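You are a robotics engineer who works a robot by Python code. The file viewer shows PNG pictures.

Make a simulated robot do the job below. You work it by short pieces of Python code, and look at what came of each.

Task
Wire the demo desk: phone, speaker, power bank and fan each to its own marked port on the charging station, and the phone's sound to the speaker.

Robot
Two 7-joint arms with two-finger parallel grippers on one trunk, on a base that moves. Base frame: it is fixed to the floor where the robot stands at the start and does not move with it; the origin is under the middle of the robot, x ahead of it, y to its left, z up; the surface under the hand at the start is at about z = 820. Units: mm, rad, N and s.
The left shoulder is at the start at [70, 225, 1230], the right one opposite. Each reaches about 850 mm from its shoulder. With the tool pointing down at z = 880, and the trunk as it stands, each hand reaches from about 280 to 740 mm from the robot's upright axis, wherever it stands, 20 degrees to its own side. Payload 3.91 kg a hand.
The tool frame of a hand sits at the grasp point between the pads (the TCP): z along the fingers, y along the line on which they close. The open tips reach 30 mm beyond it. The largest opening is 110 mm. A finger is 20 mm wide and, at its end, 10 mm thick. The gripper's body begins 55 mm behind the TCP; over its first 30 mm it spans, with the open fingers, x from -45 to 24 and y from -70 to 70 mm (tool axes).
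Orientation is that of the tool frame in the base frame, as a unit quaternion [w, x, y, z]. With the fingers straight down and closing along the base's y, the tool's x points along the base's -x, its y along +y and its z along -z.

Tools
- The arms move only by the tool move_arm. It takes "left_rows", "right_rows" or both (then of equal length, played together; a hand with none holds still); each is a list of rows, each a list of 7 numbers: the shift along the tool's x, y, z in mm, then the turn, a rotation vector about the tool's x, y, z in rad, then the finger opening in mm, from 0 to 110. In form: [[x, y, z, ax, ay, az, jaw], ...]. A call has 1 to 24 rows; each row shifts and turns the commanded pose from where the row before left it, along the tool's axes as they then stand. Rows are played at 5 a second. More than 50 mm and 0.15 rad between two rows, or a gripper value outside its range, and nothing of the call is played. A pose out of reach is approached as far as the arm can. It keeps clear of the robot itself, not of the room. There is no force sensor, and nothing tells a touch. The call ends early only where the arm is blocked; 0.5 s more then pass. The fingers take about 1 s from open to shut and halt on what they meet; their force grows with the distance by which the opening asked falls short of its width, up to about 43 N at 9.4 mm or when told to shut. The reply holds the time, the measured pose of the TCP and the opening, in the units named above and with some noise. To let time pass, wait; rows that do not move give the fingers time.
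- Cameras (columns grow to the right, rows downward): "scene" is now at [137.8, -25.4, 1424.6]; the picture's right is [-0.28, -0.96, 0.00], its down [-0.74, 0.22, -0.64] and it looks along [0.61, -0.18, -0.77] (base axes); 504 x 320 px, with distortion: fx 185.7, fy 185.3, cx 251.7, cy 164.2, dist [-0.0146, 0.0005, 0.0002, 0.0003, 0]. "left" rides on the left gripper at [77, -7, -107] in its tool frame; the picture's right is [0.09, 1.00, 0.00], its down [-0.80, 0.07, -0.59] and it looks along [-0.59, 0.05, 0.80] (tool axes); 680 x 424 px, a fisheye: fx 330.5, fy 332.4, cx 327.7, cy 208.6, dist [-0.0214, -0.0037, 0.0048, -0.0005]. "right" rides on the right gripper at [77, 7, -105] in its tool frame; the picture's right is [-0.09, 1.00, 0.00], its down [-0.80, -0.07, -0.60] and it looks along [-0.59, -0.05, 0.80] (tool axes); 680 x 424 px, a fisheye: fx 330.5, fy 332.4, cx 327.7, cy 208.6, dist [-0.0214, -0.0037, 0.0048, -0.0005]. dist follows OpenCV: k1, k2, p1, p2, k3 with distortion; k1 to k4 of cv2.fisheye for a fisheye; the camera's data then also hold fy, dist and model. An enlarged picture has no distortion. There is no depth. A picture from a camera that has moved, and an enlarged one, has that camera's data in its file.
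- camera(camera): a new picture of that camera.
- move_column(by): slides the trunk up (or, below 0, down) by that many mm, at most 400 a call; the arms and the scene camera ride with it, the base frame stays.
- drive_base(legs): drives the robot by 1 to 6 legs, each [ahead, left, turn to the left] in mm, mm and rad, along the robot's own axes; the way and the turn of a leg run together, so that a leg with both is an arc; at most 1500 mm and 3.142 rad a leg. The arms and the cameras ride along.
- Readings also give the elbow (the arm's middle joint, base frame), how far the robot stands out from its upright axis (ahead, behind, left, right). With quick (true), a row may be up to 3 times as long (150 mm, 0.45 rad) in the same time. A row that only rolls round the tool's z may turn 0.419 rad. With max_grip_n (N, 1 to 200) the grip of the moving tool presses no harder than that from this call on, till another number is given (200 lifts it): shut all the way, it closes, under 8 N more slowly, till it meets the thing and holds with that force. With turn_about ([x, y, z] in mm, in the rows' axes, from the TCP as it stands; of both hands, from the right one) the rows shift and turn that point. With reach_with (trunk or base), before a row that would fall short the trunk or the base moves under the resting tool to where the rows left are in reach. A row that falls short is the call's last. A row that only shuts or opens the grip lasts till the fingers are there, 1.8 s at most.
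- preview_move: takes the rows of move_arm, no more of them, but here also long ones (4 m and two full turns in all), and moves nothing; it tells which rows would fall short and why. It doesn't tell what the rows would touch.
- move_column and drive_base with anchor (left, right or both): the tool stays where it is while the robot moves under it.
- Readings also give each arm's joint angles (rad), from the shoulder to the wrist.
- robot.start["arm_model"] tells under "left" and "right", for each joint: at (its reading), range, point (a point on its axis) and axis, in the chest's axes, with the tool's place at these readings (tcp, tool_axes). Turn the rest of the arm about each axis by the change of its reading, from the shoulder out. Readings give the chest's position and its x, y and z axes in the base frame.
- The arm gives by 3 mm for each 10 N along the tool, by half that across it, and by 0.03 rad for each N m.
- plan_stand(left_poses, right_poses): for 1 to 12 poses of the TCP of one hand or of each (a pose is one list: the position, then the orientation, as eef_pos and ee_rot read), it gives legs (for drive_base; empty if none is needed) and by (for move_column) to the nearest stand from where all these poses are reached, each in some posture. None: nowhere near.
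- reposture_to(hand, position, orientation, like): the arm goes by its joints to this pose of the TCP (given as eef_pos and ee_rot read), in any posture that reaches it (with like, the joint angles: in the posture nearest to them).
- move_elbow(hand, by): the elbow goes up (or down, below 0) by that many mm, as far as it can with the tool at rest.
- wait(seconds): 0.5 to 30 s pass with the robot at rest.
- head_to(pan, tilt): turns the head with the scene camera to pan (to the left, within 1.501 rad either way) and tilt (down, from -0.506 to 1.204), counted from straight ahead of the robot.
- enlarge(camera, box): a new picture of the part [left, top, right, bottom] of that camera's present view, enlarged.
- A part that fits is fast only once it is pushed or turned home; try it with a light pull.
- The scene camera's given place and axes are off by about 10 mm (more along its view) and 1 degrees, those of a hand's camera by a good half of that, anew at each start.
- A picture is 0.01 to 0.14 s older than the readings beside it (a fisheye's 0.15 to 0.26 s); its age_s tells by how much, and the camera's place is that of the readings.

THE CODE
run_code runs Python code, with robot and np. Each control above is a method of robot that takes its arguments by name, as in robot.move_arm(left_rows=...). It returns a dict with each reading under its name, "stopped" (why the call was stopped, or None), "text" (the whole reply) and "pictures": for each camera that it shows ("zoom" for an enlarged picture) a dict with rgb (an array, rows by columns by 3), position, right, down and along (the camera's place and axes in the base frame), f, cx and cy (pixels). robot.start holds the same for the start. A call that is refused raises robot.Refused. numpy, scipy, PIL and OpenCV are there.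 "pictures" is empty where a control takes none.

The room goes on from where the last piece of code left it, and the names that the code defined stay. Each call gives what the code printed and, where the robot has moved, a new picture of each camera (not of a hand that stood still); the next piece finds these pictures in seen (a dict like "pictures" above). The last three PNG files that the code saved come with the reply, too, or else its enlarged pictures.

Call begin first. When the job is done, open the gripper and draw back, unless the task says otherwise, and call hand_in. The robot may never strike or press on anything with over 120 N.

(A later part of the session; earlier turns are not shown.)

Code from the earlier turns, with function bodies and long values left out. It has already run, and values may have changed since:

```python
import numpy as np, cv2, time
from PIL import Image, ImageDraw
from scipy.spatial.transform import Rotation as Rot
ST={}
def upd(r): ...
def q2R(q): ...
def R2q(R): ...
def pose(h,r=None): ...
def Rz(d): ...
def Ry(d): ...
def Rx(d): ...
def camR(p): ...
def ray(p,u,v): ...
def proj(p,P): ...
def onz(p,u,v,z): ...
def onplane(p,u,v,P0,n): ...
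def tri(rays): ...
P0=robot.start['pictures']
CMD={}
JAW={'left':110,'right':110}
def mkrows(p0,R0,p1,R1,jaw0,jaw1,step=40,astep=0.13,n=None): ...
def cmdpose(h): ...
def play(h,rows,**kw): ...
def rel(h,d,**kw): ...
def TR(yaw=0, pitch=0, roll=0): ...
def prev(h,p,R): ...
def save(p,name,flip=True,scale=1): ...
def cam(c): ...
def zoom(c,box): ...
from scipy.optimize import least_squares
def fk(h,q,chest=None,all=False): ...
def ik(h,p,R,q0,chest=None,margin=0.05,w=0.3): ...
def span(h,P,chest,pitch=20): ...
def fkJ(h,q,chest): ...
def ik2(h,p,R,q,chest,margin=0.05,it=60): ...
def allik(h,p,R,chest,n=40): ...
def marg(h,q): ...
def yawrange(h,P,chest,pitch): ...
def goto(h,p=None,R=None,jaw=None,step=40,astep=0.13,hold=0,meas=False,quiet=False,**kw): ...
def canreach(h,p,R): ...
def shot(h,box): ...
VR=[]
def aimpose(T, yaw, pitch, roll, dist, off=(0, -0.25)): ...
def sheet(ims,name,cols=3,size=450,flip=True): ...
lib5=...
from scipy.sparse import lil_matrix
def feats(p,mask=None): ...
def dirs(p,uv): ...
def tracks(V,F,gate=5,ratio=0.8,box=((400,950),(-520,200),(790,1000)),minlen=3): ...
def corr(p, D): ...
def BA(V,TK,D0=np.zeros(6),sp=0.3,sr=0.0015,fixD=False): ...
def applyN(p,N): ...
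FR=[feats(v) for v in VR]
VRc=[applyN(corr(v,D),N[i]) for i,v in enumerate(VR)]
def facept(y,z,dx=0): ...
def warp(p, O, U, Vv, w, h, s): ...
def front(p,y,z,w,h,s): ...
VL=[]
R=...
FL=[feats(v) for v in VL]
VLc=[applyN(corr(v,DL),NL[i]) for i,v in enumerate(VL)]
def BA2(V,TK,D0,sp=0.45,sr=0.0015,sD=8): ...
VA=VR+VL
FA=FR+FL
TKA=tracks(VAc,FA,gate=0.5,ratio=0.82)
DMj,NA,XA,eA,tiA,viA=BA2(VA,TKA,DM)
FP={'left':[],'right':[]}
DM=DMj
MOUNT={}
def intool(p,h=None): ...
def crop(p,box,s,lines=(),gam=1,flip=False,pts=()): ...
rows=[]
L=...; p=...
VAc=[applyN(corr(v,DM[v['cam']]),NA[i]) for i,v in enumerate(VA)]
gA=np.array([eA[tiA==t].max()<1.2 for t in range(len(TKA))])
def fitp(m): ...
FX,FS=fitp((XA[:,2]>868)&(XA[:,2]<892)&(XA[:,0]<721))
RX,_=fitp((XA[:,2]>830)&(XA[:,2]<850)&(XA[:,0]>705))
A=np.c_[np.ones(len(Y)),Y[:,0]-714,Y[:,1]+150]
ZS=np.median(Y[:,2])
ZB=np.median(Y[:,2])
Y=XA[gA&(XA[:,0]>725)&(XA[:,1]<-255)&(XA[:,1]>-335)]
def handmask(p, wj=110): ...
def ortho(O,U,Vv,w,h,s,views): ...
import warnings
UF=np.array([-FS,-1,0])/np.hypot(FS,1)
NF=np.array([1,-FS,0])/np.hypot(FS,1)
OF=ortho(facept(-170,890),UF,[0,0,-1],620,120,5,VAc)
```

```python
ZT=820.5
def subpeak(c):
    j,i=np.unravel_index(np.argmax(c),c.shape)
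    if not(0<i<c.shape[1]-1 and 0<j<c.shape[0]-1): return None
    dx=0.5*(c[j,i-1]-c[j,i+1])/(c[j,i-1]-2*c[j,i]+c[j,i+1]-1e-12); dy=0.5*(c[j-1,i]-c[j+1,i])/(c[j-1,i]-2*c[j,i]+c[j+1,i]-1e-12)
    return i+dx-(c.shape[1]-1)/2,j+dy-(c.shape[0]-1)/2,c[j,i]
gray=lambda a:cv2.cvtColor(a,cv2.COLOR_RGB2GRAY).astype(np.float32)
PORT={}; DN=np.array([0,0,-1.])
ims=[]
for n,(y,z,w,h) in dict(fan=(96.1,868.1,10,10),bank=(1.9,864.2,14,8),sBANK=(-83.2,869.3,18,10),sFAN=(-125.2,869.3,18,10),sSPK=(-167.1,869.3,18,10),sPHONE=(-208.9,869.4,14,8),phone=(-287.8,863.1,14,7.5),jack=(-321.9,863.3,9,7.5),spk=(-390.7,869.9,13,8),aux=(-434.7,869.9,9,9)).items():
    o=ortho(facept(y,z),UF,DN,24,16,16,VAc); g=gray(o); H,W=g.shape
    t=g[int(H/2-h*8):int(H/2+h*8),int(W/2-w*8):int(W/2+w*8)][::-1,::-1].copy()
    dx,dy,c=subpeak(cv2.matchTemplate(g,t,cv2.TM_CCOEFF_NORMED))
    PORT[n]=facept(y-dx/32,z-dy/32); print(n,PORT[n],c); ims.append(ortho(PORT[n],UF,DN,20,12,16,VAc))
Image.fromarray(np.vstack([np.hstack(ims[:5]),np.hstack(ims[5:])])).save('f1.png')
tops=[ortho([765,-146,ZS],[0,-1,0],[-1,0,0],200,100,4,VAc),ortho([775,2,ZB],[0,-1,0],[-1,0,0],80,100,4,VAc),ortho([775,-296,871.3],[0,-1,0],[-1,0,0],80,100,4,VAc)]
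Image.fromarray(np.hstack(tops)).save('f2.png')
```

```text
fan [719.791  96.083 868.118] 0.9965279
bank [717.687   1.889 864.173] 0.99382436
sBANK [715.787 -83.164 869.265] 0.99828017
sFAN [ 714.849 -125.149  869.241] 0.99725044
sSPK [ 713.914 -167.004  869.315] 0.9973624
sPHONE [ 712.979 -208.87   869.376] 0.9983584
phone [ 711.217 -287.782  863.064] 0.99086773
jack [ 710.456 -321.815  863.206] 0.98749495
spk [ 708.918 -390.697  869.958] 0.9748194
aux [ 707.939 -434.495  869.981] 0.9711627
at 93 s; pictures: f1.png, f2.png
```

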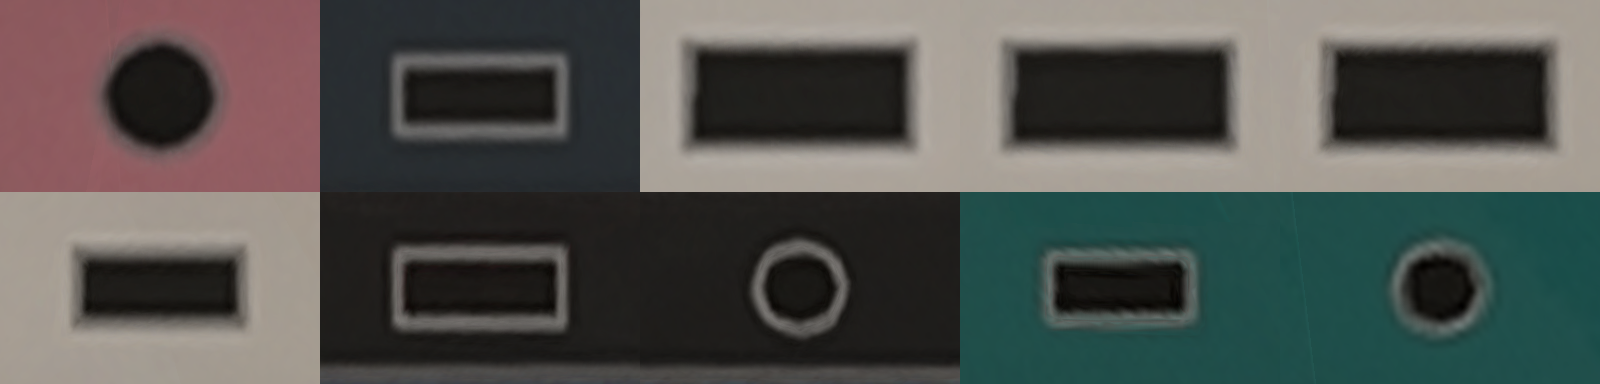

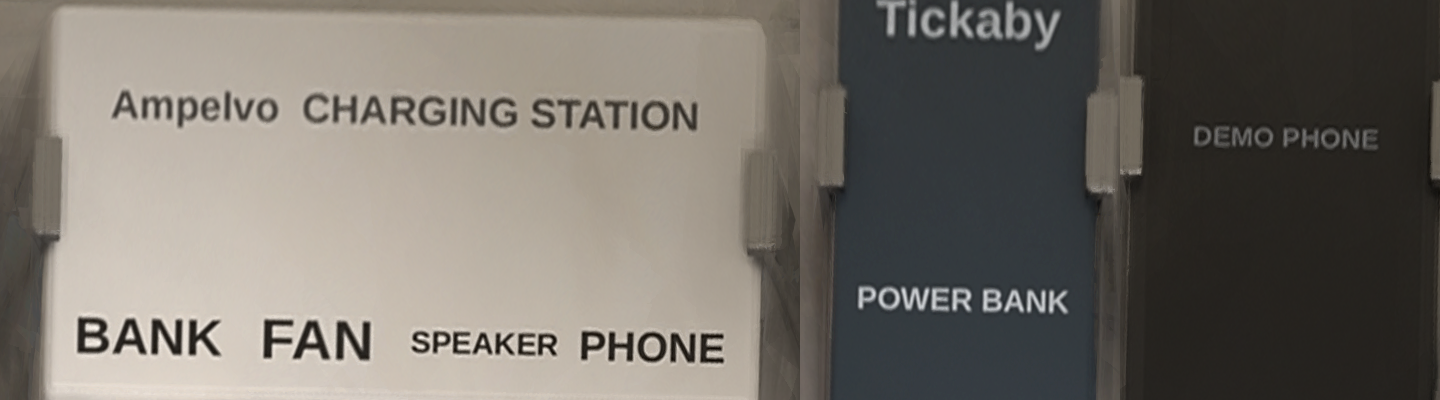

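```python
LM=[]; SL=6
def addlm(O,U,Vv,w,h,name=''):
    ref=gray(ortho(O,U,Vv,w,h,SL,VAc))
    if ref.std()>4: LM.append(dict(O=np.array(O,float),U=np.array(U,float),V=np.array(Vv,float),w=w,h=h,ref=ref,name=name))
for n,(w,h) in dict(fan=(11,11),bank=(14,8),sBANK=(18,10),sFAN=(18,10),sSPK=(18,10),sPHONE=(14,8),phone=(14,7),jack=(9,7),spk=(13,8),aux=(9,9)).items(): addlm(PORT[n],UF,DN,w,h,n)
for y in list(np.arange(-72,-98,-7.5))+[-118,-125,-132]+list(np.arange(-153,-183,-9))+list(np.arange(-195,-225,-9)): addlm(facept(y,886.4),UF,DN,10,10,'lab')
for y in (101,92): addlm(facept(y,882),UF,DN,10,10,'fanlab')
for y in (-385.5,-394.5,-427,-434,-441): addlm(facept(y,886),UF,DN,10,11,'spklab')
for y in (-389.5,-435.7): addlm(facept(y,918),UF,DN,16,16,'spkdot')
for y in np.arange(-126,-212,-12): addlm(facept(y,839.5,RX-FX),UF,DN,16,21,'rail')
TU,TV=[0,-1,0],[-1,0,0]
for y in np.arange(-70,-226,-11): addlm([730.5+FS*(y+80),y,ZS],TU,TV,13,13,'top')
for y in np.arange(-80,-220,-13): addlm([788.5+FS*(y+80),y,ZS],TU,TV,15,13,'top2')
for y in np.arange(23,-24,-11): addlm([750.2+FS*y,y,ZB],TU,TV,12,10,'btop')
for y in (18,0,-16): addlm([820,y,ZB],TU,TV,16,14,'btop2')
for y in np.arange(-279,-318,-12): addlm([790.7,y,871.3],TU,TV,13,9,'ptop')
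print(len(LM))
lib6=r'''
OFF={'right':np.zeros(3),'left':np.zeros(3)}   # map minus readings
WR=np.eye(3); WC=np.array([700,-170,860.])
def tomap(h,P): return WR@(np.array(P)-WC)+WC+OFF[h]
def frommap(h,P): return WR.T@(np.array(P)-OFF[h]-WC)+WC
def prior(p):
    h=p['cam']; q=corr(p,DM[h]); q['position']=tomap(h,q['position']); q['right'],q['down'],q['along']=(WR@camR(q)).T; return q
def lmobs(q,r,thr=0.8):
    out=[]; H,W=q['rgb'].shape[:2]; g=dict(q,rgb=gray(q['rgb']))
    for L in LM:
        c=(L['O']-q['position'])@camR(q)
        if c[2]<30: continue
        uv=proj(q,L['O'])
        if not(8<uv[0]<W-8 and 8<uv[1]<H-8): continue
        n=np.cross(L['U'],L['V']); d=L['O']-q['position']
        if abs(n@d)/np.linalg.norm(d)<0.2: continue
        w=warp(g,L['O'],L['U'],L['V'],L['w']+2*r,L['h']+2*r,SL); w=cv2.GaussianBlur(w,(0,0),0.8)
        s=subpeak(cv2.matchTemplate(w,L['ref'],cv2.TM_CCOEFF_NORMED))
        if s is None or s[2]<thr: continue
        out.append((L['O'],proj(q,L['O']+L['U']*s[0]/SL+L['V']*s[1]/SL),s[2],L['name']))
    return out
def moved(q,x):
    q2=dict(q); c=q['position']+np.array(q['along'])*180; R=Rot.from_rotvec(x[3:]).as_matrix()
    q2['position']=c+R@(q['position']-c)+x[:3]; q2['right'],q2['down'],q2['along']=(R@camR(q)).T; return q2
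def loc(ps,r=3,sp=0.8,sr=0.002,verbose=True,thr=0.85):
    # locate one or more pictures taken from the same place; returns them with the pose in the map
    one=isinstance(ps,dict); ps=[ps] if one else ps
    q0=[prior(p) for p in ps]; x=np.zeros(6)
    for rr in (r,1.5):
        ob=[lmobs(moved(q,x),rr,thr) for q in q0]; n=sum(map(len,ob))
        if n==0: break
        def res(x):
            o=[]
            for q,b in zip(q0,ob):
                if not b: continue
                P=np.array([a[0] for a in b]); sc=np.linalg.norm(P-q['position'],axis=1)/q['f']
                e=(np.atleast_2d(proj(moved(q,x),P))-np.array([a[1] for a in b]))*sc[:,None]/np.array([0.07+1.5*(1-a[2]) for a in b])[:,None]
                nn=np.linalg.norm(e,axis=1,keepdims=True)+1e-9; o.append((e/nn*np.sqrt(np.log1p(nn**2/4)*4)).ravel())
            return np.r_[np.concatenate(o),x[:3]/sp,x[3:]/sr]
        if rr==r and r>3:
            best=None
            for q,b in zip(q0,ob):
                for a in b:
                    o,d=ray(q,*a[1]); v=a[0]-o; xx=np.r_[v-d*(v@d),0,0,0]; c=(res(xx)**2).sum()
                    if best is None or c<best[0]: best=(c,xx)
            x=best[1]
        s=least_squares(res,x,x_scale=[1,1,1,.005,.005,.005]); x=s.x
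    qs=[moved(q,x) for q in q0]
    for q in qs: q['nlm']=n; q['x']=x
    if verbose:
        if n: print('loc',ps[0]['cam'],'n',n,'shift',x[:3].round(2),'rot deg',np.degrees(x[3:]).round(2),'rms',round(float(np.sqrt((s.fun[:-6]**2).mean())),2),'sd',np.sqrt(np.diag(np.linalg.inv(s.jac.T@s.jac)))[:3].round(2))
        else: print('loc: no landmarks')
    return qs[0] if one else qs
def toolof(q):
    t,Rm=MOUNT[q['cam']]; R=camR(q)@Rm.T; return q['position']-R@t,R
'''
open('lib6.py','w').write(lib6); exec(lib6)
t0=time.time()
for i in (0,2,8,9,10,11,13,16,22,24):
    q=loc(VA[i]); print('   vs BA',(toolof(q)[0]-toolof(VAc[i])[0]).round(2),'tcp vs reading',(toolof(q)[0]-VA[i]['tcp'][0]).round(2))
print(time.time()-t0)
```

```text
80
loc right n 40 shift [ 0.25  1.22 -0.58] rot deg [-0.06 -0.04  0.09] rms 0.42 sd [0.07 0.05 0.06]
   vs BA [ 0.01  0.15 -0.07] tcp vs reading [ 0.42  1.04 -0.44]
loc right n 57 shift [ 0.68 -0.35 -1.06] rot deg [0.01 0.08 0.11] rms 0.61 sd [0.08 0.06 0.08]
   vs BA [ 0.66  0.04 -0.45] tcp vs reading [-0.33 -0.2  -0.48]
loc right n 13 shift [-0.04 -1.03 -0.38] rot deg [-0.06 -0.01  0.02] rms 0.53 sd [0.13 0.13 0.1 ]
   vs BA [ 0.29 -0.23 -0.51] tcp vs reading [ 0.47  0.36 -0.43]
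loc right n 15 shift [-0.63 -0.17  0.71] rot deg [-0.03 -0.01  0.19] rms 0.76 sd [0.17 0.09 0.15]
   vs BA [-0.14 -0.29  0.29] tcp vs reading [ 0.19 -0.58  1.01]
loc right n 12 shift [ 0.6   0.75 -0.54] rot deg [ 0.02 -0.11 -0.05] rms 0.55 sd [0.12 0.11 0.09]
   vs BA [-0.05 -0.03 -0.33] tcp vs reading [ 0.47 -0.05 -0.33]
loc right n 54 shift [-0.99  1.54  1.16] rot deg [0.05 0.04 0.04] rms 0.52 sd [0.06 0.03 0.05]
   vs BA [-0.21  0.03  0.12] tcp vs reading [-0.8   1.55 -0.69]
loc left n 18 shift [ 0.58 -0.43 -0.8 ] rot deg [-0.03 -0.01 -0.03] rms 0.26 sd [0.08 0.12 0.08]
   vs BA [-0.06  0.04 -0.05] tcp vs reading [ 0.9  -0.28 -0.13]
loc left n 56 shift [ 0.09  0.03 -0.58] rot deg [ 0.11 -0.02  0.  ] rms 0.5 sd [0.08 0.05 0.08]
   vs BA [-0.17 -0.07  0.08] tcp vs reading [ 0.05  0.57 -1.46]
loc left n 56 shift [ 0.09 -0.35  0.76] rot deg [-0.05 -0.01 -0.01] rms 0.51 sd [0.05 0.04 0.04]
   vs BA [ 0.06 -0.04  0.06] tcp vs reading [ 0.26  0.28 -0.52]
loc left n 13 shift [-0.5   0.37  1.09] rot deg [ 0.02 -0.07  0.03] rms 0.35 sd [0.13 0.13 0.11]
   vs BA [ 0.05 -0.03  0.09] tcp vs reading [-0.35 -0.25  0.73]
4.055752992630005
at 93 s; pictures: none, as the robot has not moved
```

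```python
CMD.pop('left',None)
for P,y in (([645,80,855],72),([600,80,855],60)):
    for pit in (10,15,20): print(P,y,pit,end=' '); prev('left',P,TR(y,pit))
for P in ([700,-83,895],[700,2,895],[700,96,895],[700,-125,895]):
    for pit in (10,15,20): print(P,pit,end=' '); prev('left',P,TR(-1.3,pit))
def top(p,x,y,z,w,h,s): return warp(p,[x,y,z],[0,-1,0],[-1,0,0],w,h,s)
Image.fromarray(np.hstack([top(VAc[13+i],630,90,ZT+8,70,100,6) for i in (0,11,12)])).save('f1.png')
```

```text
[645, 80, 855] 72 10 every row is in reach
[645, 80, 855] 72 15 every row is in reach
[645, 80, 855] 72 20 every row is in reach
[600, 80, 855] 60 10 every row is in reach
[600, 80, 855] 60 15 every row is in reach
[600, 80, 855] 60 20 every row is in reach
[700, -83, 895] 10 left hand would fall short: row 2, 3, 4 (row 2: the arm would meet the robot's body; short by 27.0 mm and 0.035 rad; no clear posture reaches the last pose from here; it does with the base 100.0 mm ahead and 0.0 to the left; with reach_with the robot looks for a place from which the rows are in reach)
[700, -83, 895] 15 left hand would fall short: row 3, 4 (row 3: the arm would meet the robot's body; short by 12.0 mm and 0.017 rad; no clear posture reaches the last pose from here; it does with the base 100.0 mm ahead and 0.0 to the left; it does with the tool turned by [-0.367, -0.367, -0.105] rad about the base axes; with reach_with the robot looks for a place from which the rows are in reach)
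[700, -83, 895] 20 left hand would fall short: row 4 (row 4: the arm would meet the robot's body; short by 28.0 mm and 0.017 rad; no clear posture reaches the last pose from here; it does with the base 100.0 mm ahead and 0.0 to the left; it does with the tool turned by [-0.017, -0.524, 0.0] rad about the base axes; with reach_with the robot looks for a place from which the rows are in reach)
[700, 2, 895] 10 every row is in reach
[700, 2, 895] 15 every row is in reach
[700, 2, 895] 20 every row is in reach
[700, 96, 895] 10 every row is in reach
[700, 96, 895] 15 every row is in reach
[700, 96, 895] 20 every row is in reach
[700, -125, 895] 10 left hand would fall short: row 2, 3, 4 (row 2: the arm would meet the robot's body; short by 48.0 mm and 0.07 rad; no clear posture reaches the last pose from here; it does with the base 200.0 mm ahead and 0.0 to the left; with reach_with the robot looks for a place from which the rows are in reach)
[700, -125, 895] 15 left hand would fall short: row 2, 3, 4 (row 2: the arm would meet the robot's body; short by 35.0 mm and 0.017 rad; no clear posture reaches the last pose from here; it does with the base 71.0 mm ahead and -71.0 to the left; with reach_with the robot looks for a place from which the rows are in reach)
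[700, -125, 895] 20 left hand would fall short: row 3, 4 (row 3: the arm would meet the robot's body; short by 43.0 mm and 0.017 rad; no clear posture reaches the last pose from here; it does with the base 100.0 mm ahead and 0.0 to the left; with reach_with the robot looks for a place from which the rows are in reach)
at 93 s; pictures: scene, f1.png
```

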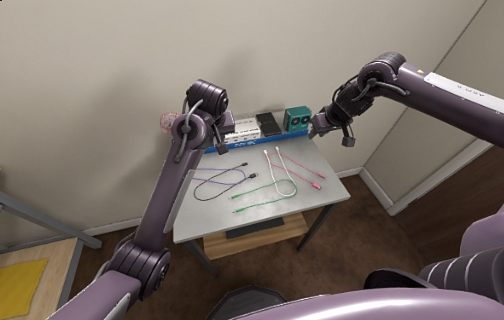

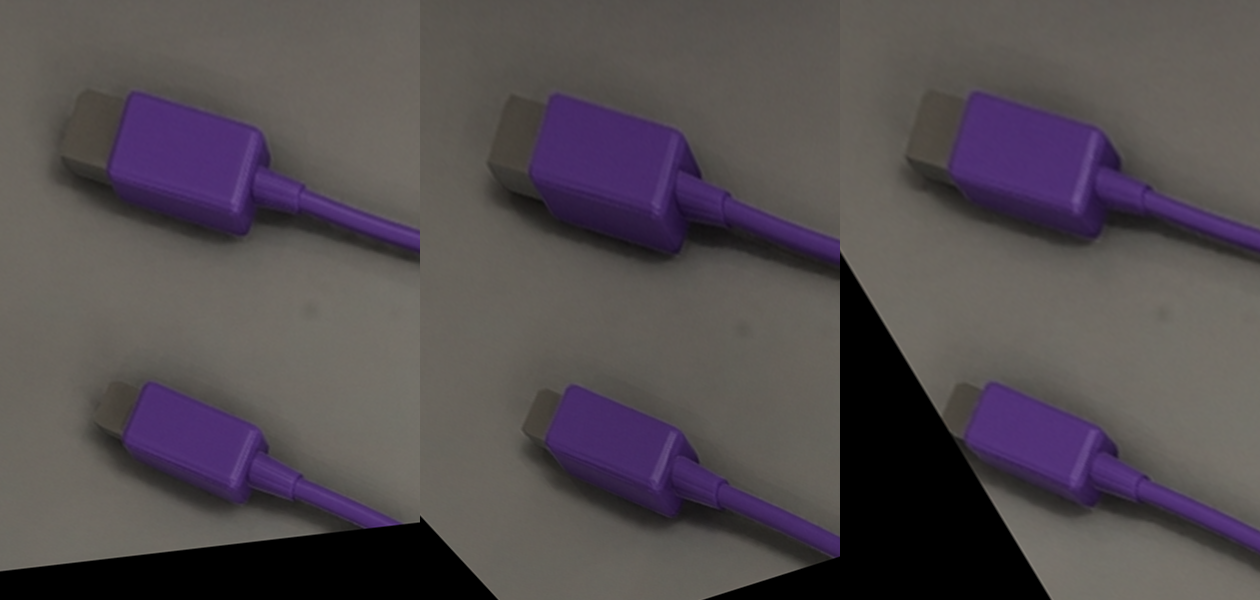

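```python
r=upd(robot.drive_base(legs=[[20,-140,0]])); print(r['text']); CMD.clear()
goto('left',[600,-60,1000],TR(0,25),jaw=110,hold=3)
z=shot('left',[190,0,470,280]); q=loc(z,r=8,sp=5,sr=0.01)
for P in ([700,-83,895],[700,2,895],[700,96,895],[700,-125,895]):
    for pit in (15,): print(P,pit,end=' '); prev('left',P,TR(-1.3,pit))
for P,y in (([645,80,855],72),([600,80,855],66)):
    for pit in (15,): print(P,y,pit,end=' '); prev('left',P,TR(y,pit))
print(ST['left_joint angles'])
```

```text
t: 94.8
left_eef_pos: [595.7, -177.0, 1033.6]
left_ee_rot: [0.214, -0.001, 0.977, -0.001]
left_width: 29.7
left_joint angles: [0.663, -0.169, -0.581, 1.571, -0.035, -1.85, 0.639]
left_elbow: [285.5, 26.6, 1013.1]
right_eef_pos: [561.3, -522.1, 999.1]
right_ee_rot: [0.214, 0.003, 0.977, -0.003]
right_width: 29.9
right_joint angles: [1.602, 1.297, -1.573, 1.789, -1.21, -0.195, 2.032]
right_elbow: [189.0, -643.8, 1237.4]
trunk travel left (down, up): [-729.0, 211.0]
robot x, y, heading: [19.4, -141.6, -0.001]
stands out: [598.0, 265.0, 285.0, 577.0]
chest position: [23.1, -141.2, 1232.9]
chest axes: [[1.0, -0.0001, -0.004], [0.0001, 1.0, 0.0025], [0.004, -0.0025, 1.0]]
head pan, tilt: [-0.286, 0.876]
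left at [600.6 -59.  999.6] err [ 0.6  1.  -0.4] rot err [ 0.14 -0.18 -0.09] w 109.8 t 96.3
loc left n 46 shift [ 0.49 -0.93  1.02] rot deg [-0.07 -0.03 -0.1 ] rms 0.34 sd [0.06 0.07 0.06]
[700, -83, 895] 15 every row is in reach
[700, 2, 895] 15 every row is in reach
[700, 96, 895] 15 every row is in reach
[700, -125, 895] 15 every row is in reach
[645, 80, 855] 72 15 every row is in reach
[600, 80, 855] 66 15 every row is in reach
[0.473, -0.031, -0.353, 1.759, -0.089, -1.798, 0.438]
at 96 s; pictures: scene, right, left, 189_zoom.png
```

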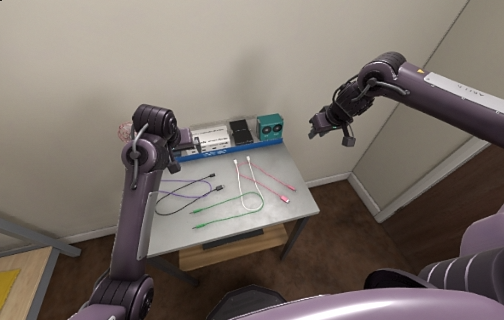

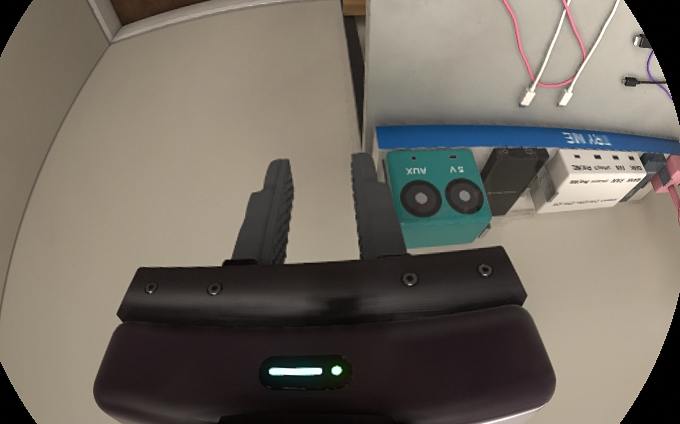

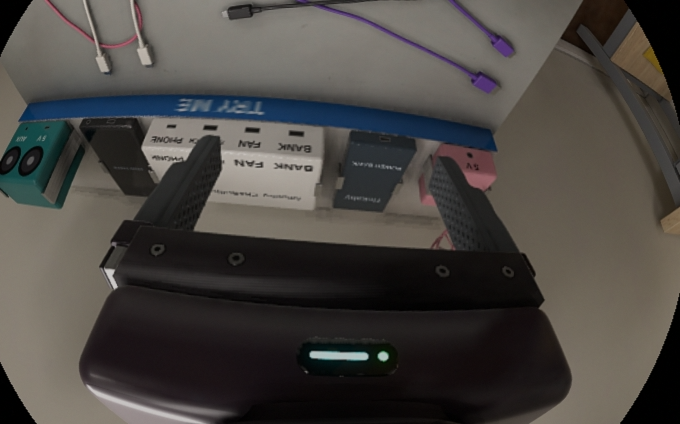

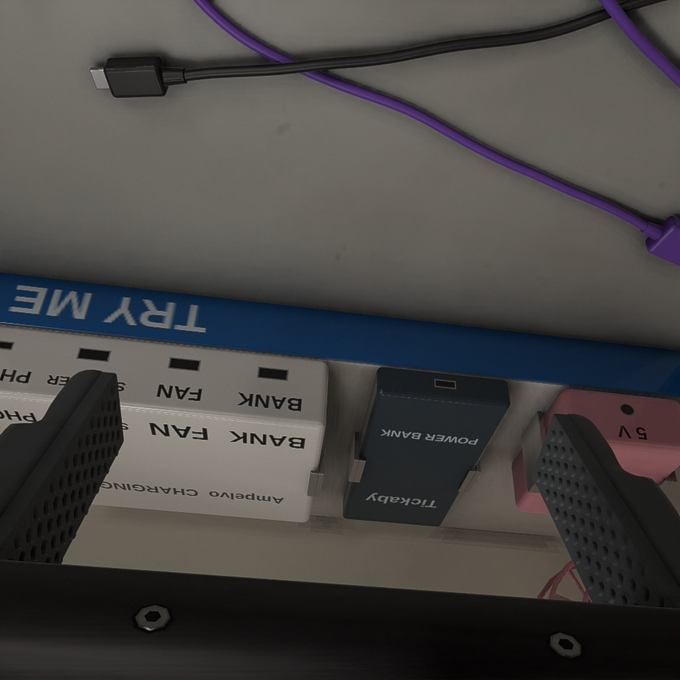

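```python
goto('left',[600,0,920],TR(0,0),jaw=30,hold=2)
p,R=[620,-330,1000],TR(80,50)
print(canreach('right',p,R))
goto('right',p,R,jaw=110,hold=3)
print(ST['right_joint angles'],ST['right_elbow'])
z=shot('right',[190,20,470,300]); zq=loc(z); g1=zq
pl,Rl=pose('left')
box=lambda x0,x1,y0,y1,z0,z1:[np.array(a) for a in ([[x0,y0,z0],[x1,y0,z0],[x1,y0,z1],[x0,y0,z1],[x0,y0,z0],[x0,y1,z0],[x1,y1,z0],[x1,y1,z1],[x0,y1,z1],[x0,y1,z0]],[[x1,y0,z0],[x1,y1,z0]],[[x1,y0,z1],[x1,y1,z1]],[[x0,y0,z1],[x0,y1,z1]])]
L=[b@Rl.T+pl for b in box(-45,24,-70,70,-85,-55)+box(-10,10,-25,-15,0,30)]
Image.fromarray(crop(zq,[0,0,680,680],2,L,gam=0.7,flip=True)).save('f1.png')
```

```text
NOTE None ["left hand out of reach, approached as far as the arm can: row 2 (row 2: the arm would meet the robot's body; short by 13.0 mm and 0.052 rad)"]
Traceback (most recent call last):
  File "code36", line 2, in <module>
    goto('left',[600,0,920],TR(0,0),jaw=30,hold=2)
    ~~~~^^^^^^^^^^^^^^^^^^^^^^^^^^^^^^^^^^^^^^^^^^
RuntimeError: move ended early at [601.  -36.  969.4]
at 98 s; pictures: scene, left
```

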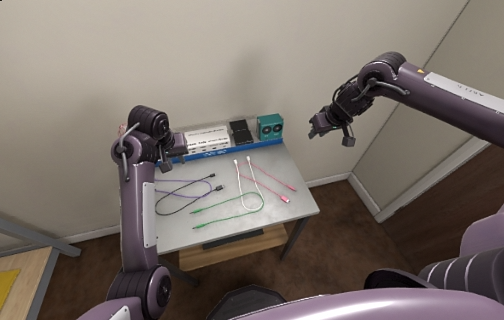

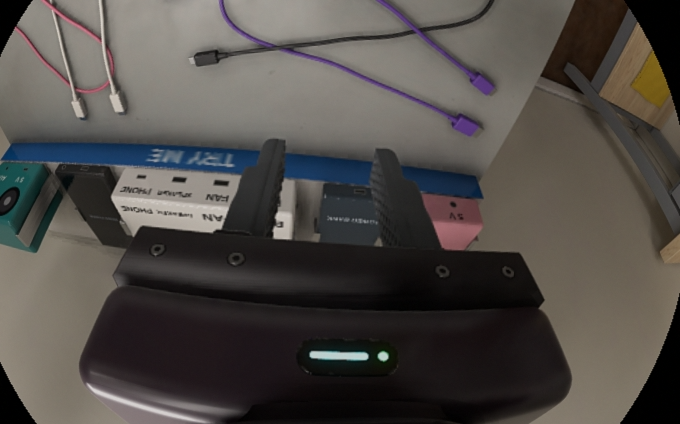

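```python
print(ST['left_joint angles'],pose('left')[1])
def go(h,p=None,R=None,**kw):
    p0,R0=cmdpose(h); p=p0 if p is None else np.array(p,float); R=R0 if R is None else R
    if np.linalg.norm(p-p0)>8 or np.linalg.norm(Rot.from_matrix(R0.T@R).as_rotvec())>0.05:
        rows=mkrows(p0,R0,p,R,0,JAW[h],kw.get('step',40),kw.get('astep',0.13))
        if len(rows)>24: rows=mkrows(p0,R0,p,R,0,JAW[h],n=24)
        t=robot.preview_move(**{h+'_rows':rows})['text']
        if 'every row is in reach' not in t: raise RuntimeError('not moved: '+t)
    return goto(h,p,R,**kw)
go('left',[620,0,920],TR(0,17),jaw=30,hold=2)
p,R=[620,-330,1000],TR(80,50)
go('right',p,R,jaw=110,hold=3)
print(ST['right_joint angles'],ST['right_elbow'])
z=shot('right',[190,20,470,300]); zq=loc(z); g1=zq
pl,Rl=pose('left')
box=lambda x0,x1,y0,y1,z0,z1:[np.array(a) for a in ([[x0,y0,z0],[x1,y0,z0],[x1,y0,z1],[x0,y0,z1],[x0,y0,z0],[x0,y1,z0],[x1,y1,z0],[x1,y1,z1],[x0,y1,z1],[x0,y1,z0]],[[x1,y0,z0],[x1,y1,z0]],[[x1,y0,z1],[x1,y1,z1]],[[x0,y0,z1],[x0,y1,z1]])]
L=[b@Rl.T+pl for b in box(-45,24,-70,70,-85,-55)+box(-10,10,-25,-15,0,30)]
Image.fromarray(crop(zq,[0,0,680,680],2,L,gam=0.7,flip=True)).save('f1.png')
```

```text
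[0.483, -0.173, -0.099, 1.63, -0.483, -1.892, 0.595] [[-0.963  0.004  0.269]
 [ 0.004  1.     0.001]
 [-0.269  0.003 -0.963]]
left at [619.2  -2.  921.2] err [-0.8 -2.   1.2] rot err [-0.13  0.09  0.1 ] w 30.0 t 99.4
right at [ 617.5 -330.5 1001.5] err [-2.5 -0.5  1.5] rot err [ 0.14 -0.07 -0.05] w 109.9 t 102.6
[1.51, 0.929, -1.635, 1.358, -0.857, 0.668, 0.812] [281.7, -590.6, 1223.5]
loc right n 34 shift [ 2.64  0.35 -0.65] rot deg [-0.17  0.09 -0.09] rms 0.74 sd [0.18 0.18 0.16]
at 103 s; pictures: scene, right, left, f1.png
```

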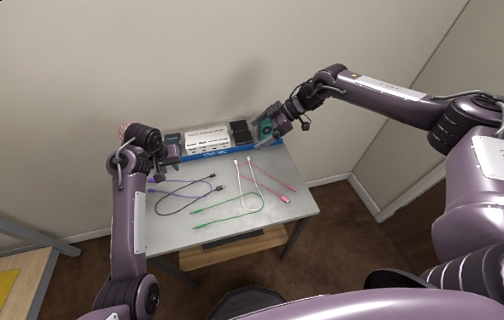

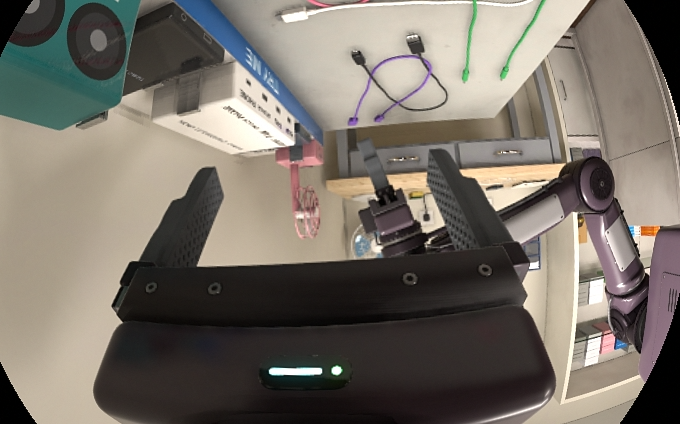

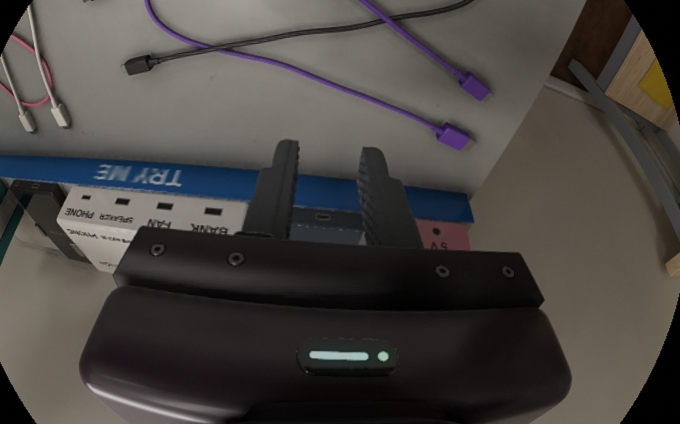

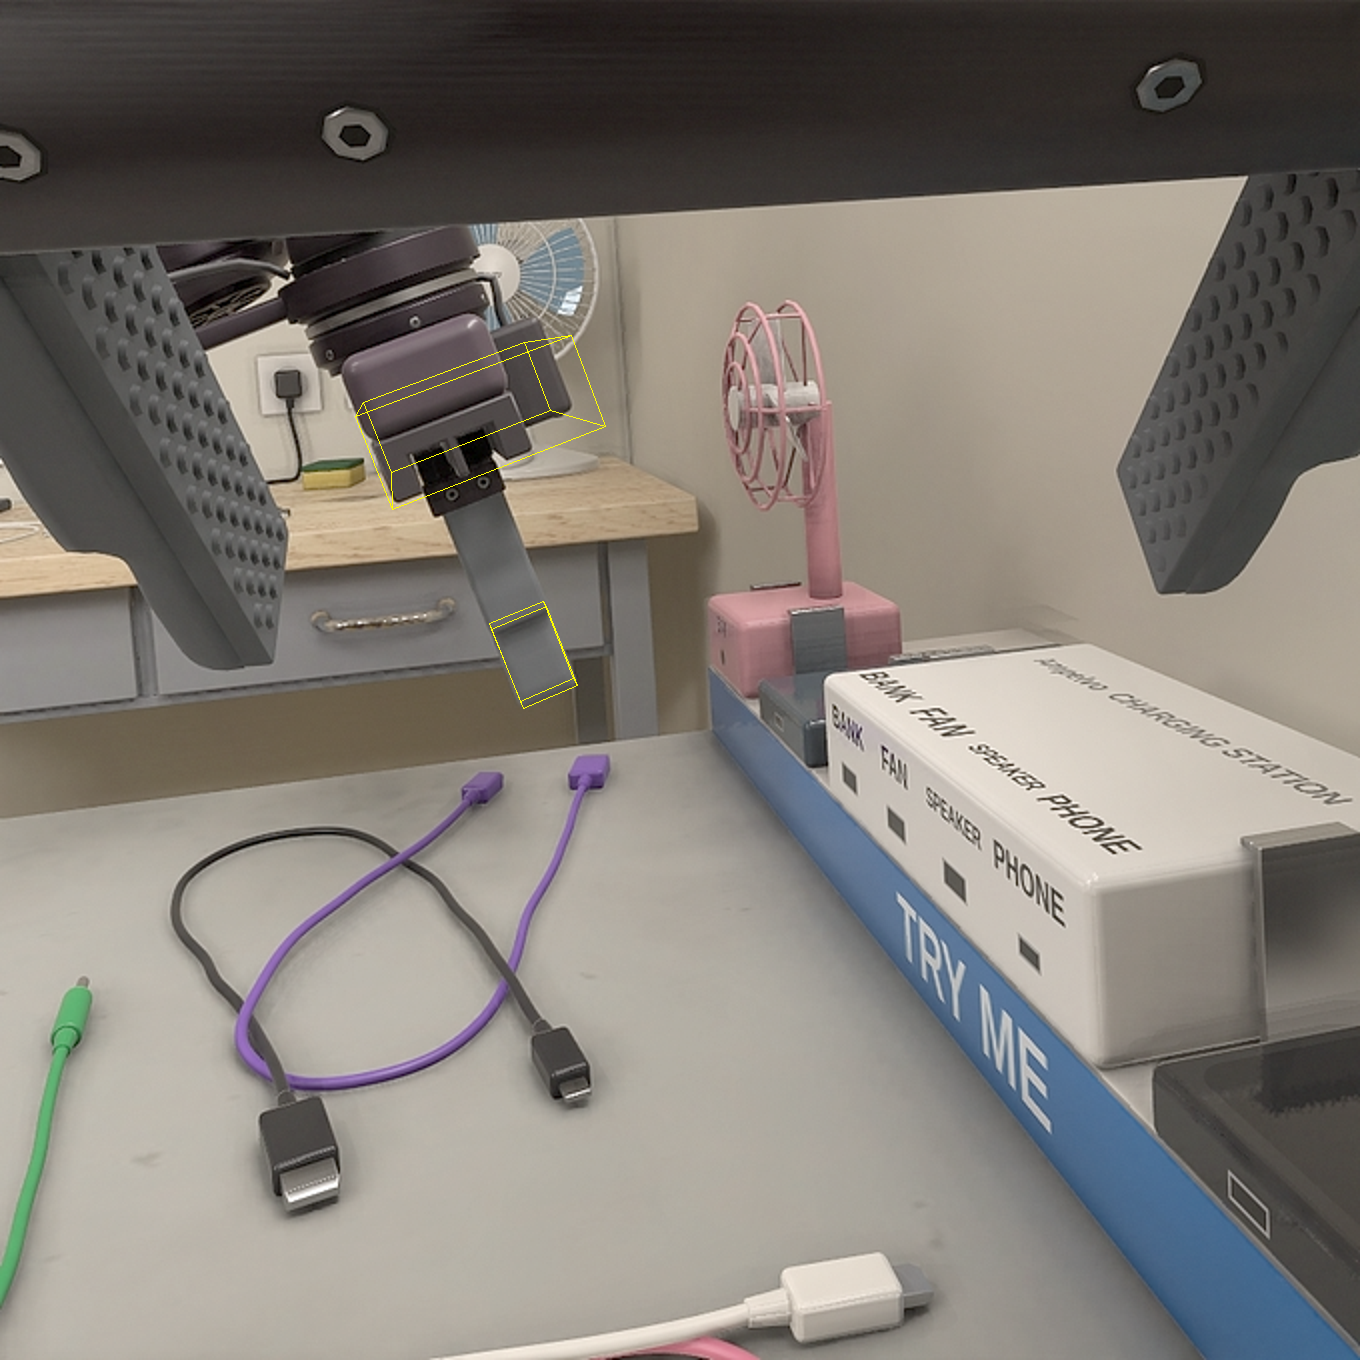

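```python
print('cage front',onplane(g1,318,480,[0,96,0],[0,1,0]))
def zoomat(h,P,size=114,tool=False):
    # enlarged picture round a map point P (or a point in the tool frame)
    t,Rm=MOUNT[h]; pp,RR=pose(h)
    Pt=np.array(P,float) if tool else RR.T@(frommap(h,P)-pp)
    base=dict(P0[h]); base['position']=t; base['right'],base['down'],base['along']=Rm.T
    u,v=proj(base,Pt); u=np.clip(u,size/2,680-size/2); v=np.clip(v,size/2,424-size/2)
    return shot(h,[u-size/2,v-size/2,u+size/2,v+size/2])
go('left',[640,70,910],TR(35,17),jaw=40,hold=3)
A1=zoomat('left',[653,97,825]); C1=zoomat('left',[606,92,825])
go('left',[648,82,880],TR(72,15),jaw=40,hold=3)
A2=zoomat('left',[653,97,825]); C2=zoomat('left',[606,92,825])
A3=zoomat('right',[630,95,825])
print(ST['left_joint angles'])
sheet([A1,A2,C1,C2],'f1.png',cols=2,size=680)
```

```text
cage front [727.22   96.    984.918]
left at [637.6  67.2 908.6] err [-2.4 -2.8 -1.4] rot err [-0.09  0.08  0.07] w 39.6 t 105.1
left at [647.8  82.2 880.7] err [-0.2  0.2  0.7] rot err [-0.22 -0.09  0.26] w 39.6 t 106.8
[0.634, 0.113, -0.319, 1.21, 0.094, -1.763, 1.374]
at 107 s; pictures: scene, left, f1.png
```

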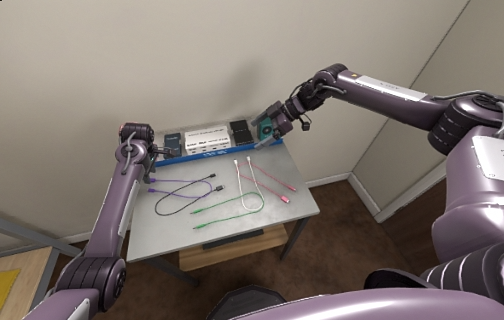

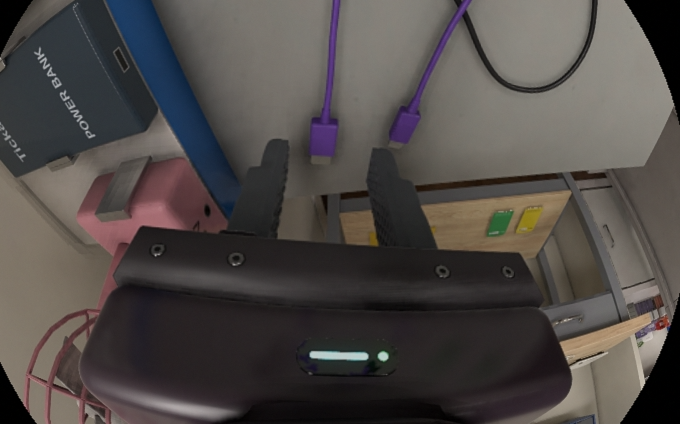

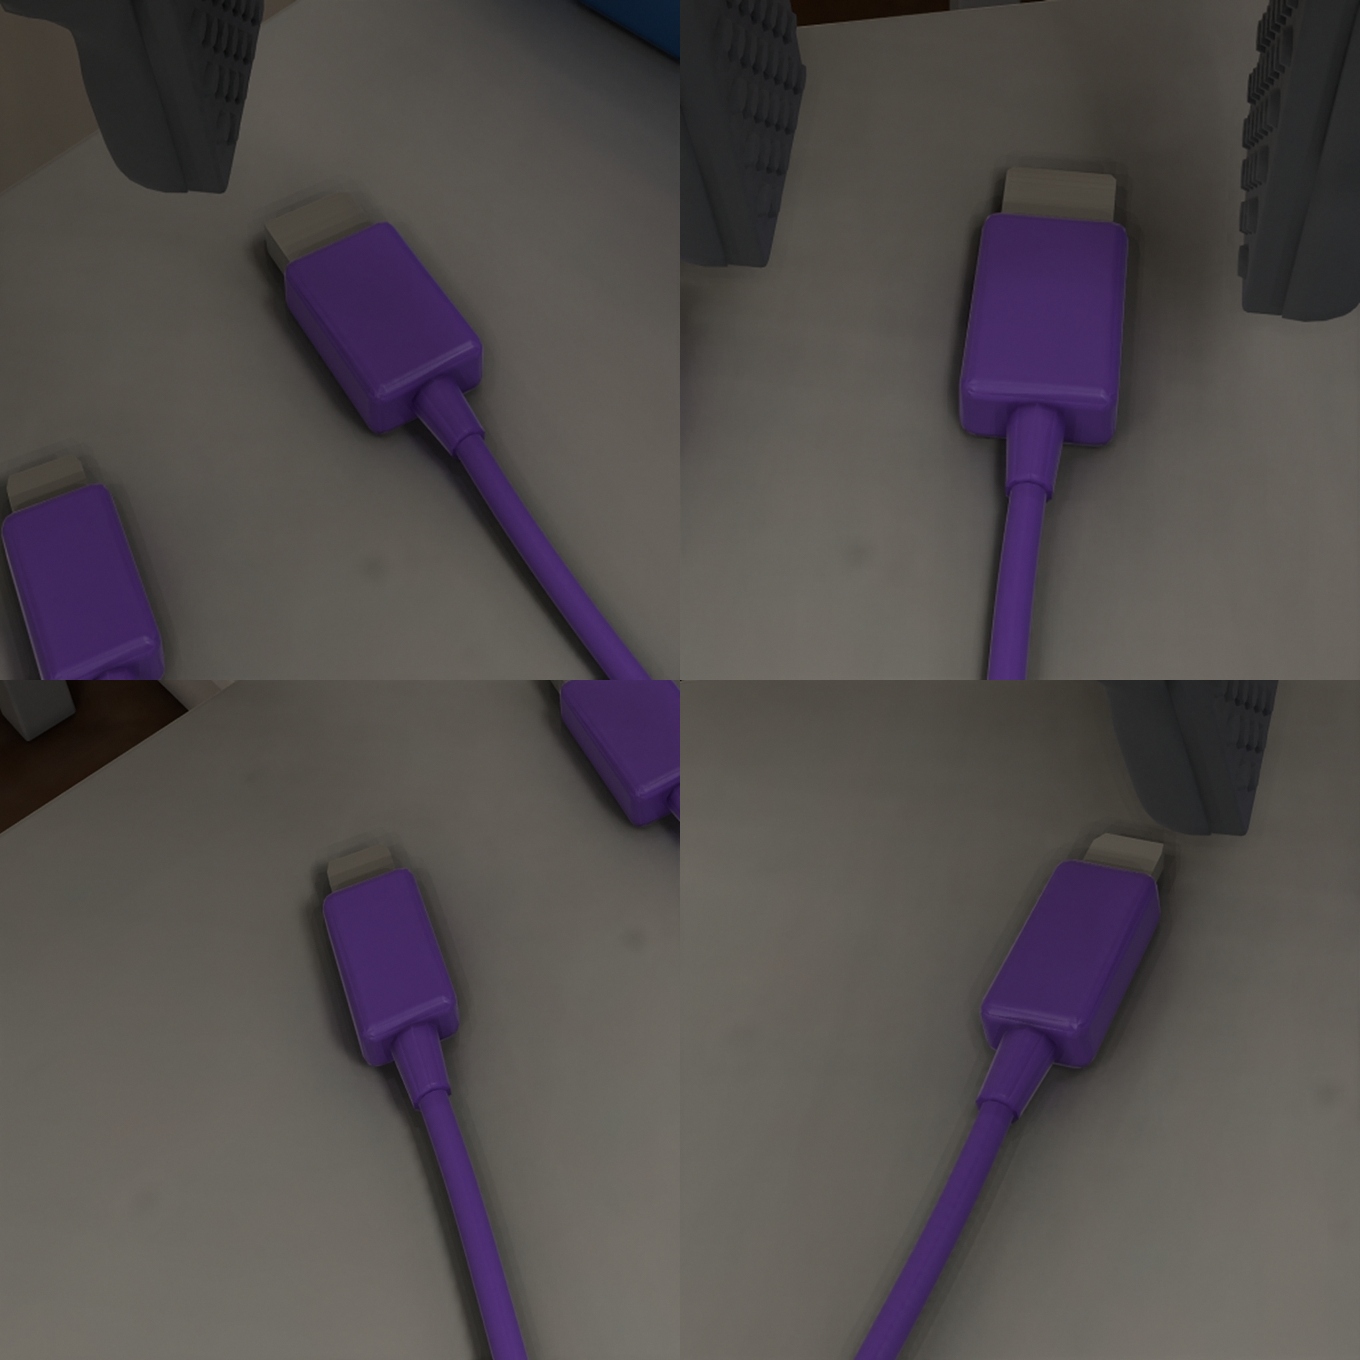

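```python
lib7=r'''
_s=np.array([[np.cos(a)*np.cos(b),np.sin(a)*np.cos(b),np.sin(b)] for a in np.linspace(0,np.pi/2,4) for b in np.linspace(0,np.pi/2,4)])
_sg=np.array([[a,b,c] for a in(-1,1) for b in(-1,1) for c in(-1,1)])
_an=np.linspace(0,2*np.pi,24,endpoint=False)
def ring(x,r): return np.c_[np.full(24,x),r*np.cos(_an),r*np.sin(_an)]
def rect(x,w,h): return np.array([[x,a*w/2,b*h/2] for a in(-1,1) for b in(-1,1)])
def parts(d):
    L,W,H,r=d['L'],d['W'],d['H'],d.get('r',1.3); c=d.get('c',0.4); cl=d.get('cl',1.2)
    if d.get('round'):
        body=np.vstack([ring(-r+r*np.sin(a),W/2-r+r*np.cos(a)) for a in np.linspace(0,np.pi/2,4)]+[ring(-L+r-r*np.sin(a),W/2-r+r*np.cos(a)) for a in np.linspace(0,np.pi/2,4)])
        tg=np.vstack([ring(0,d['w']/2),ring(d['l']-cl,d['w']/2),ring(d['l'],d['w']/2-c)])
    else:
        body=np.vstack([s*(np.array([L,W,H])/2-r+r*_s) for s in _sg])-[L/2,0,0]
        tg=np.vstack([rect(0,d['w'],d['h']),rect(d['l']-cl,d['w'],d['h']),rect(d['l'],d['w']-2*c,d['h']-2*c)])
    return [body,tg,np.vstack([ring(-L,d.get('r0',2.8)),ring(-L-d.get('rl',8),d.get('r1',2.2))])]
def hull(uv):
    i=cv2.convexHull(uv.astype(np.float32),returnPoints=False).ravel(); return i
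def fingerhulls(q,tp,tR,w):
    out=[]
    for sg in(-1,1):
        for P in ([[x,sg*y,z] for x in(-10.3,10.3) for y in (w/2-0.2,w/2+10) for z in (-55,30)],[[x,sg*y,z] for x in(-10.3,10.3) for y in (w/2,w/2+16) for z in (-55,3)]):
            uv=proj(q,np.array(P)@tR.T+tp); out.append(uv[hull(uv)].astype(np.float32))
    return out
def inside(poly,pts,m): return np.array([cv2.pointPolygonTest(poly,(float(a),float(b)),True)>-m for a,b in pts])
from scipy.ndimage import map_coordinates
def edges(q,d,p,R,rng,use=(0,1),occl=(),clip=None):
    PP=parts(d); UV=[proj(q,a@R.T+p) for a in PP]; HI=[hull(u) for u in UV]; HP=[u[i].astype(np.float32) for u,i in zip(UV,HI)]
    sc=q['f']/((p-q['position'])@q['along'])
    if '_b' not in q: q['_b']=cv2.GaussianBlur(np.log(q['rgb'].astype(np.float32)+25),(0,0),1.0)
    out=[]; Hh,Ww=q['rgb'].shape[:2]; behind=((q['position']-p)@R[:,0])<0
    for k in use:
        poly=HP[k].astype(float); cen=poly.mean(0); n=len(poly); seg=np.linalg.norm(np.roll(poly,-1,0)-poly,axis=1); cum=np.r_[0,np.cumsum(seg)]
        for s in np.arange(0,cum[-1],max(2.,0.5*sc)):
            j=np.searchsorted(cum,s,side='right')-1; t=(s-cum[j])/seg[j]; a,b=poly[j],poly[(j+1)%n]; x=a+t*(b-a)
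            nn=np.array([b[1]-a[1],a[0]-b[0]])/seg[j]
            if nn@(x-cen)<0: nn=-nn
            if not(5<x[0]<Ww-5 and 5<x[1]<Hh-5): continue
            oth=[HP[2]] if k==0 and behind else [HP[1]] if k==0 else [HP[0]] if k==1 else [HP[0]]
            if any(inside(o,[x],0.4*sc)[0] for o in list(oth)+list(occl)): continue
            Pm=PP[k][HI[k][j]]*(1-t)+PP[k][HI[k][(j+1)%n]]*t
            if k==1 and Pm[0]<0.3: continue
            if k==2 and not(-d['L']-7<Pm[0]<-d['L']-0.5): continue
            if clip is not None and (R@Pm+p-facept(0,0))@NF>-clip: continue
            m=int(np.ceil(rng*sc))+2; o=np.arange(-m,m+1.); xy=x+o[:,None]*nn
            tt=np.array([-nn[1],nn[0]]); pr=0
            for e in(-1,0,1): pr=pr+np.stack([map_coordinates(q['_b'][...,c],[xy[:,1]+e*tt[1],xy[:,0]+e*tt[0]],order=1,mode='nearest') for c in range(3)],1)/3
            gr=np.gradient(pr,axis=0); lum=gr.mean(1); g=np.sqrt(lum**2+6*((gr-lum[:,None])**2).mean(1))
            gw=g*np.exp(-0.5*(o/(rng*sc*0.9))**2); i=1+np.argmax(gw[1:-1])
            if g[i]<0.012 or g[i]<g[i-1] or g[i]<g[i+1]: continue
            oo=o[i]+0.5*(g[i-1]-g[i+1])/(g[i-1]-2*g[i]+g[i+1]-1e-9)
            out.append((k,HI[k][j],HI[k][(j+1)%n],t,*nn,*(x+oo*nn),min(1,g[i]/0.05),sc))
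    return np.array(out).reshape(-1,10)
def fitplug(views,d,p,R,sp=(3,3,3),sr=(0.1,0.1,0.1),free=(),rngs=(2,1,0.6,0.4),use=(0,1),vn=None,occl=None,verbose=True,clip=None,sf=1.0):
    # sp, sr: prior widths along the plug's own axes; vn: how far each view may be shifted (mm)
    d=dict(d); p=np.array(p,float); nv=len(views); vn=np.array(vn if vn is not None else [1e-3]*nv,float); x=np.zeros(6+len(free)+3*nv)
    def un(x):
        dd=dict(d)
        for i,k in enumerate(free): dd[k]=d.get(k,1.3)+x[6+i]
        return dd,p+R@x[:3],R@Rot.from_rotvec(x[3:6]).as_matrix(),x[6+len(free):].reshape(nv,3)
    for rg in rngs:
        dd,pp,RR,N=un(x); E=[edges(q,dd,pp+N[i],RR,rg,use,occl[i] if occl else (),clip) for i,q in enumerate(views)]
        def res(x):
            dd,pp,RR,N=un(x); PP=parts(dd); ofs=np.r_[0,np.cumsum([len(a) for a in PP])]; A=np.vstack(PP)@RR.T+pp; o=[]
            for i,(q,e) in enumerate(zip(views,E)):
                if not len(e): continue
                uv=proj(q,A+N[i]); b=ofs[e[:,0].astype(int)]; u=uv[b+e[:,1].astype(int)]*(1-e[:,3:4])+uv[b+e[:,2].astype(int)]*e[:,3:4]
                r=((u-e[:,6:8])*e[:,4:6]).sum(1)/e[:,9]; s=rg*0.25
                o.append(np.sign(r)*np.sqrt(np.log1p((r/s)**2))*s/np.hypot(0.12,1/e[:,9])*np.sqrt(e[:,8]))
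            return np.r_[np.concatenate(o),x[:3]/np.array(sp),x[3:6]/np.array(sr),x[6:6+len(free)]/sf,(N/vn[:,None]).ravel()]
        s=least_squares(res,x,x_scale=np.r_[1,1,1,.05,.05,.05,np.ones(len(x)-6)],max_nfev=30); x=s.x
    dd,pp,RR,N=un(x); sd=np.sqrt(np.diag(np.linalg.inv(s.jac.T@s.jac)))
    if verbose: print('fit',pp.round(2),'ypr',ypr(RR).round(1),'moved',x[:3].round(2),'sd',sd[:3].round(2),np.degrees(sd[3:6]).round(1),'n',[len(e) for e in E],{k:round(dd[k],2) for k in free},N.round(2).tolist() if vn.max()>0.01 else '')
    return dd,pp,RR,N
def ypr(R):
    a=Rot.from_matrix(R).as_euler('ZYX',degrees=True); return a*[1,-1,1]   # pitch>0: tip up
def showplug(q,d,p,R,size=50,px=680,extra=(),gam=0.65):
    L=[]
    for a,col in zip(parts(d),((255,255,0),(0,255,255),(255,160,0))):
        A=a@R.T+p; i=hull(proj(q,A)); L.append((A[np.r_[i,i[0]]],col))
    c=proj(q,p-R[:,0]*7); hw=int(size/2*q['f']/((p-q['position'])@q['along'])); c=np.round(c)
    im=crop(q,[c[0]-hw,c[1]-hw,c[0]+hw,c[1]+hw],px/(2*hw),L+list(extra),gam=gam,flip=q.get('cam')!='scene')
    return cv2.resize(im,(px,px)) if im.shape[:2]!=(px,px) else im
'''
open('lib7.py','w').write(lib7); exec(lib7)
DIM={'A':dict(L=23,W=16,H=8,l=10,w=12,h=4.5),'C':dict(L=20,W=12.5,H=7,l=6.5,w=8.3,h=2.5)}
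VV=[VAc[13],VAc[14],VAc[18],VAc[24],VAc[25],prior(A1),prior(A2)]
t0=time.time()
dA,pA,RA,N=fitplug(VV,DIM['A'],[655.8,103.5,ZT+4],Rz(72),free=('L','W','H','r','l','w','h'),vn=[.15]*5+[1,1],rngs=(2,1.2,0.8,0.5,0.4))
print(time.time()-t0)
Image.fromarray(np.vstack([np.hstack([showplug(VV[i],dA,pA+N[i],RA) for i in k]) for k in ((1,3),(5,6))])).save('f1.png')
```

```text
fit [657.93 105.35 823.74] ypr [72.2  2.7 -0.7] moved [ 2.42 -1.46 -0.76] sd [0.46 0.34 0.5 ] [1.1 1.7 0.8] n [17, 24, 22, 31, 22, 49, 34] {'L': np.float64(22.5), 'W': np.float64(15.92), 'H': np.float64(8.39), 'r': np.float64(-0.24), 'l': np.float64(9.24), 'w': np.float64(12.98), 'h': np.float64(4.63)} [[-0.0, 0.0, 0.0], [0.0, 0.03, 0.0], [0.02, 0.03, 0.04], [0.01, -0.04, -0.02], [0.01, 0.02, 0.02], [-0.16, 0.54, 0.44], [-1.12, -2.54, -2.49]]
12.024940490722656
at 107 s; pictures: f1.png
```

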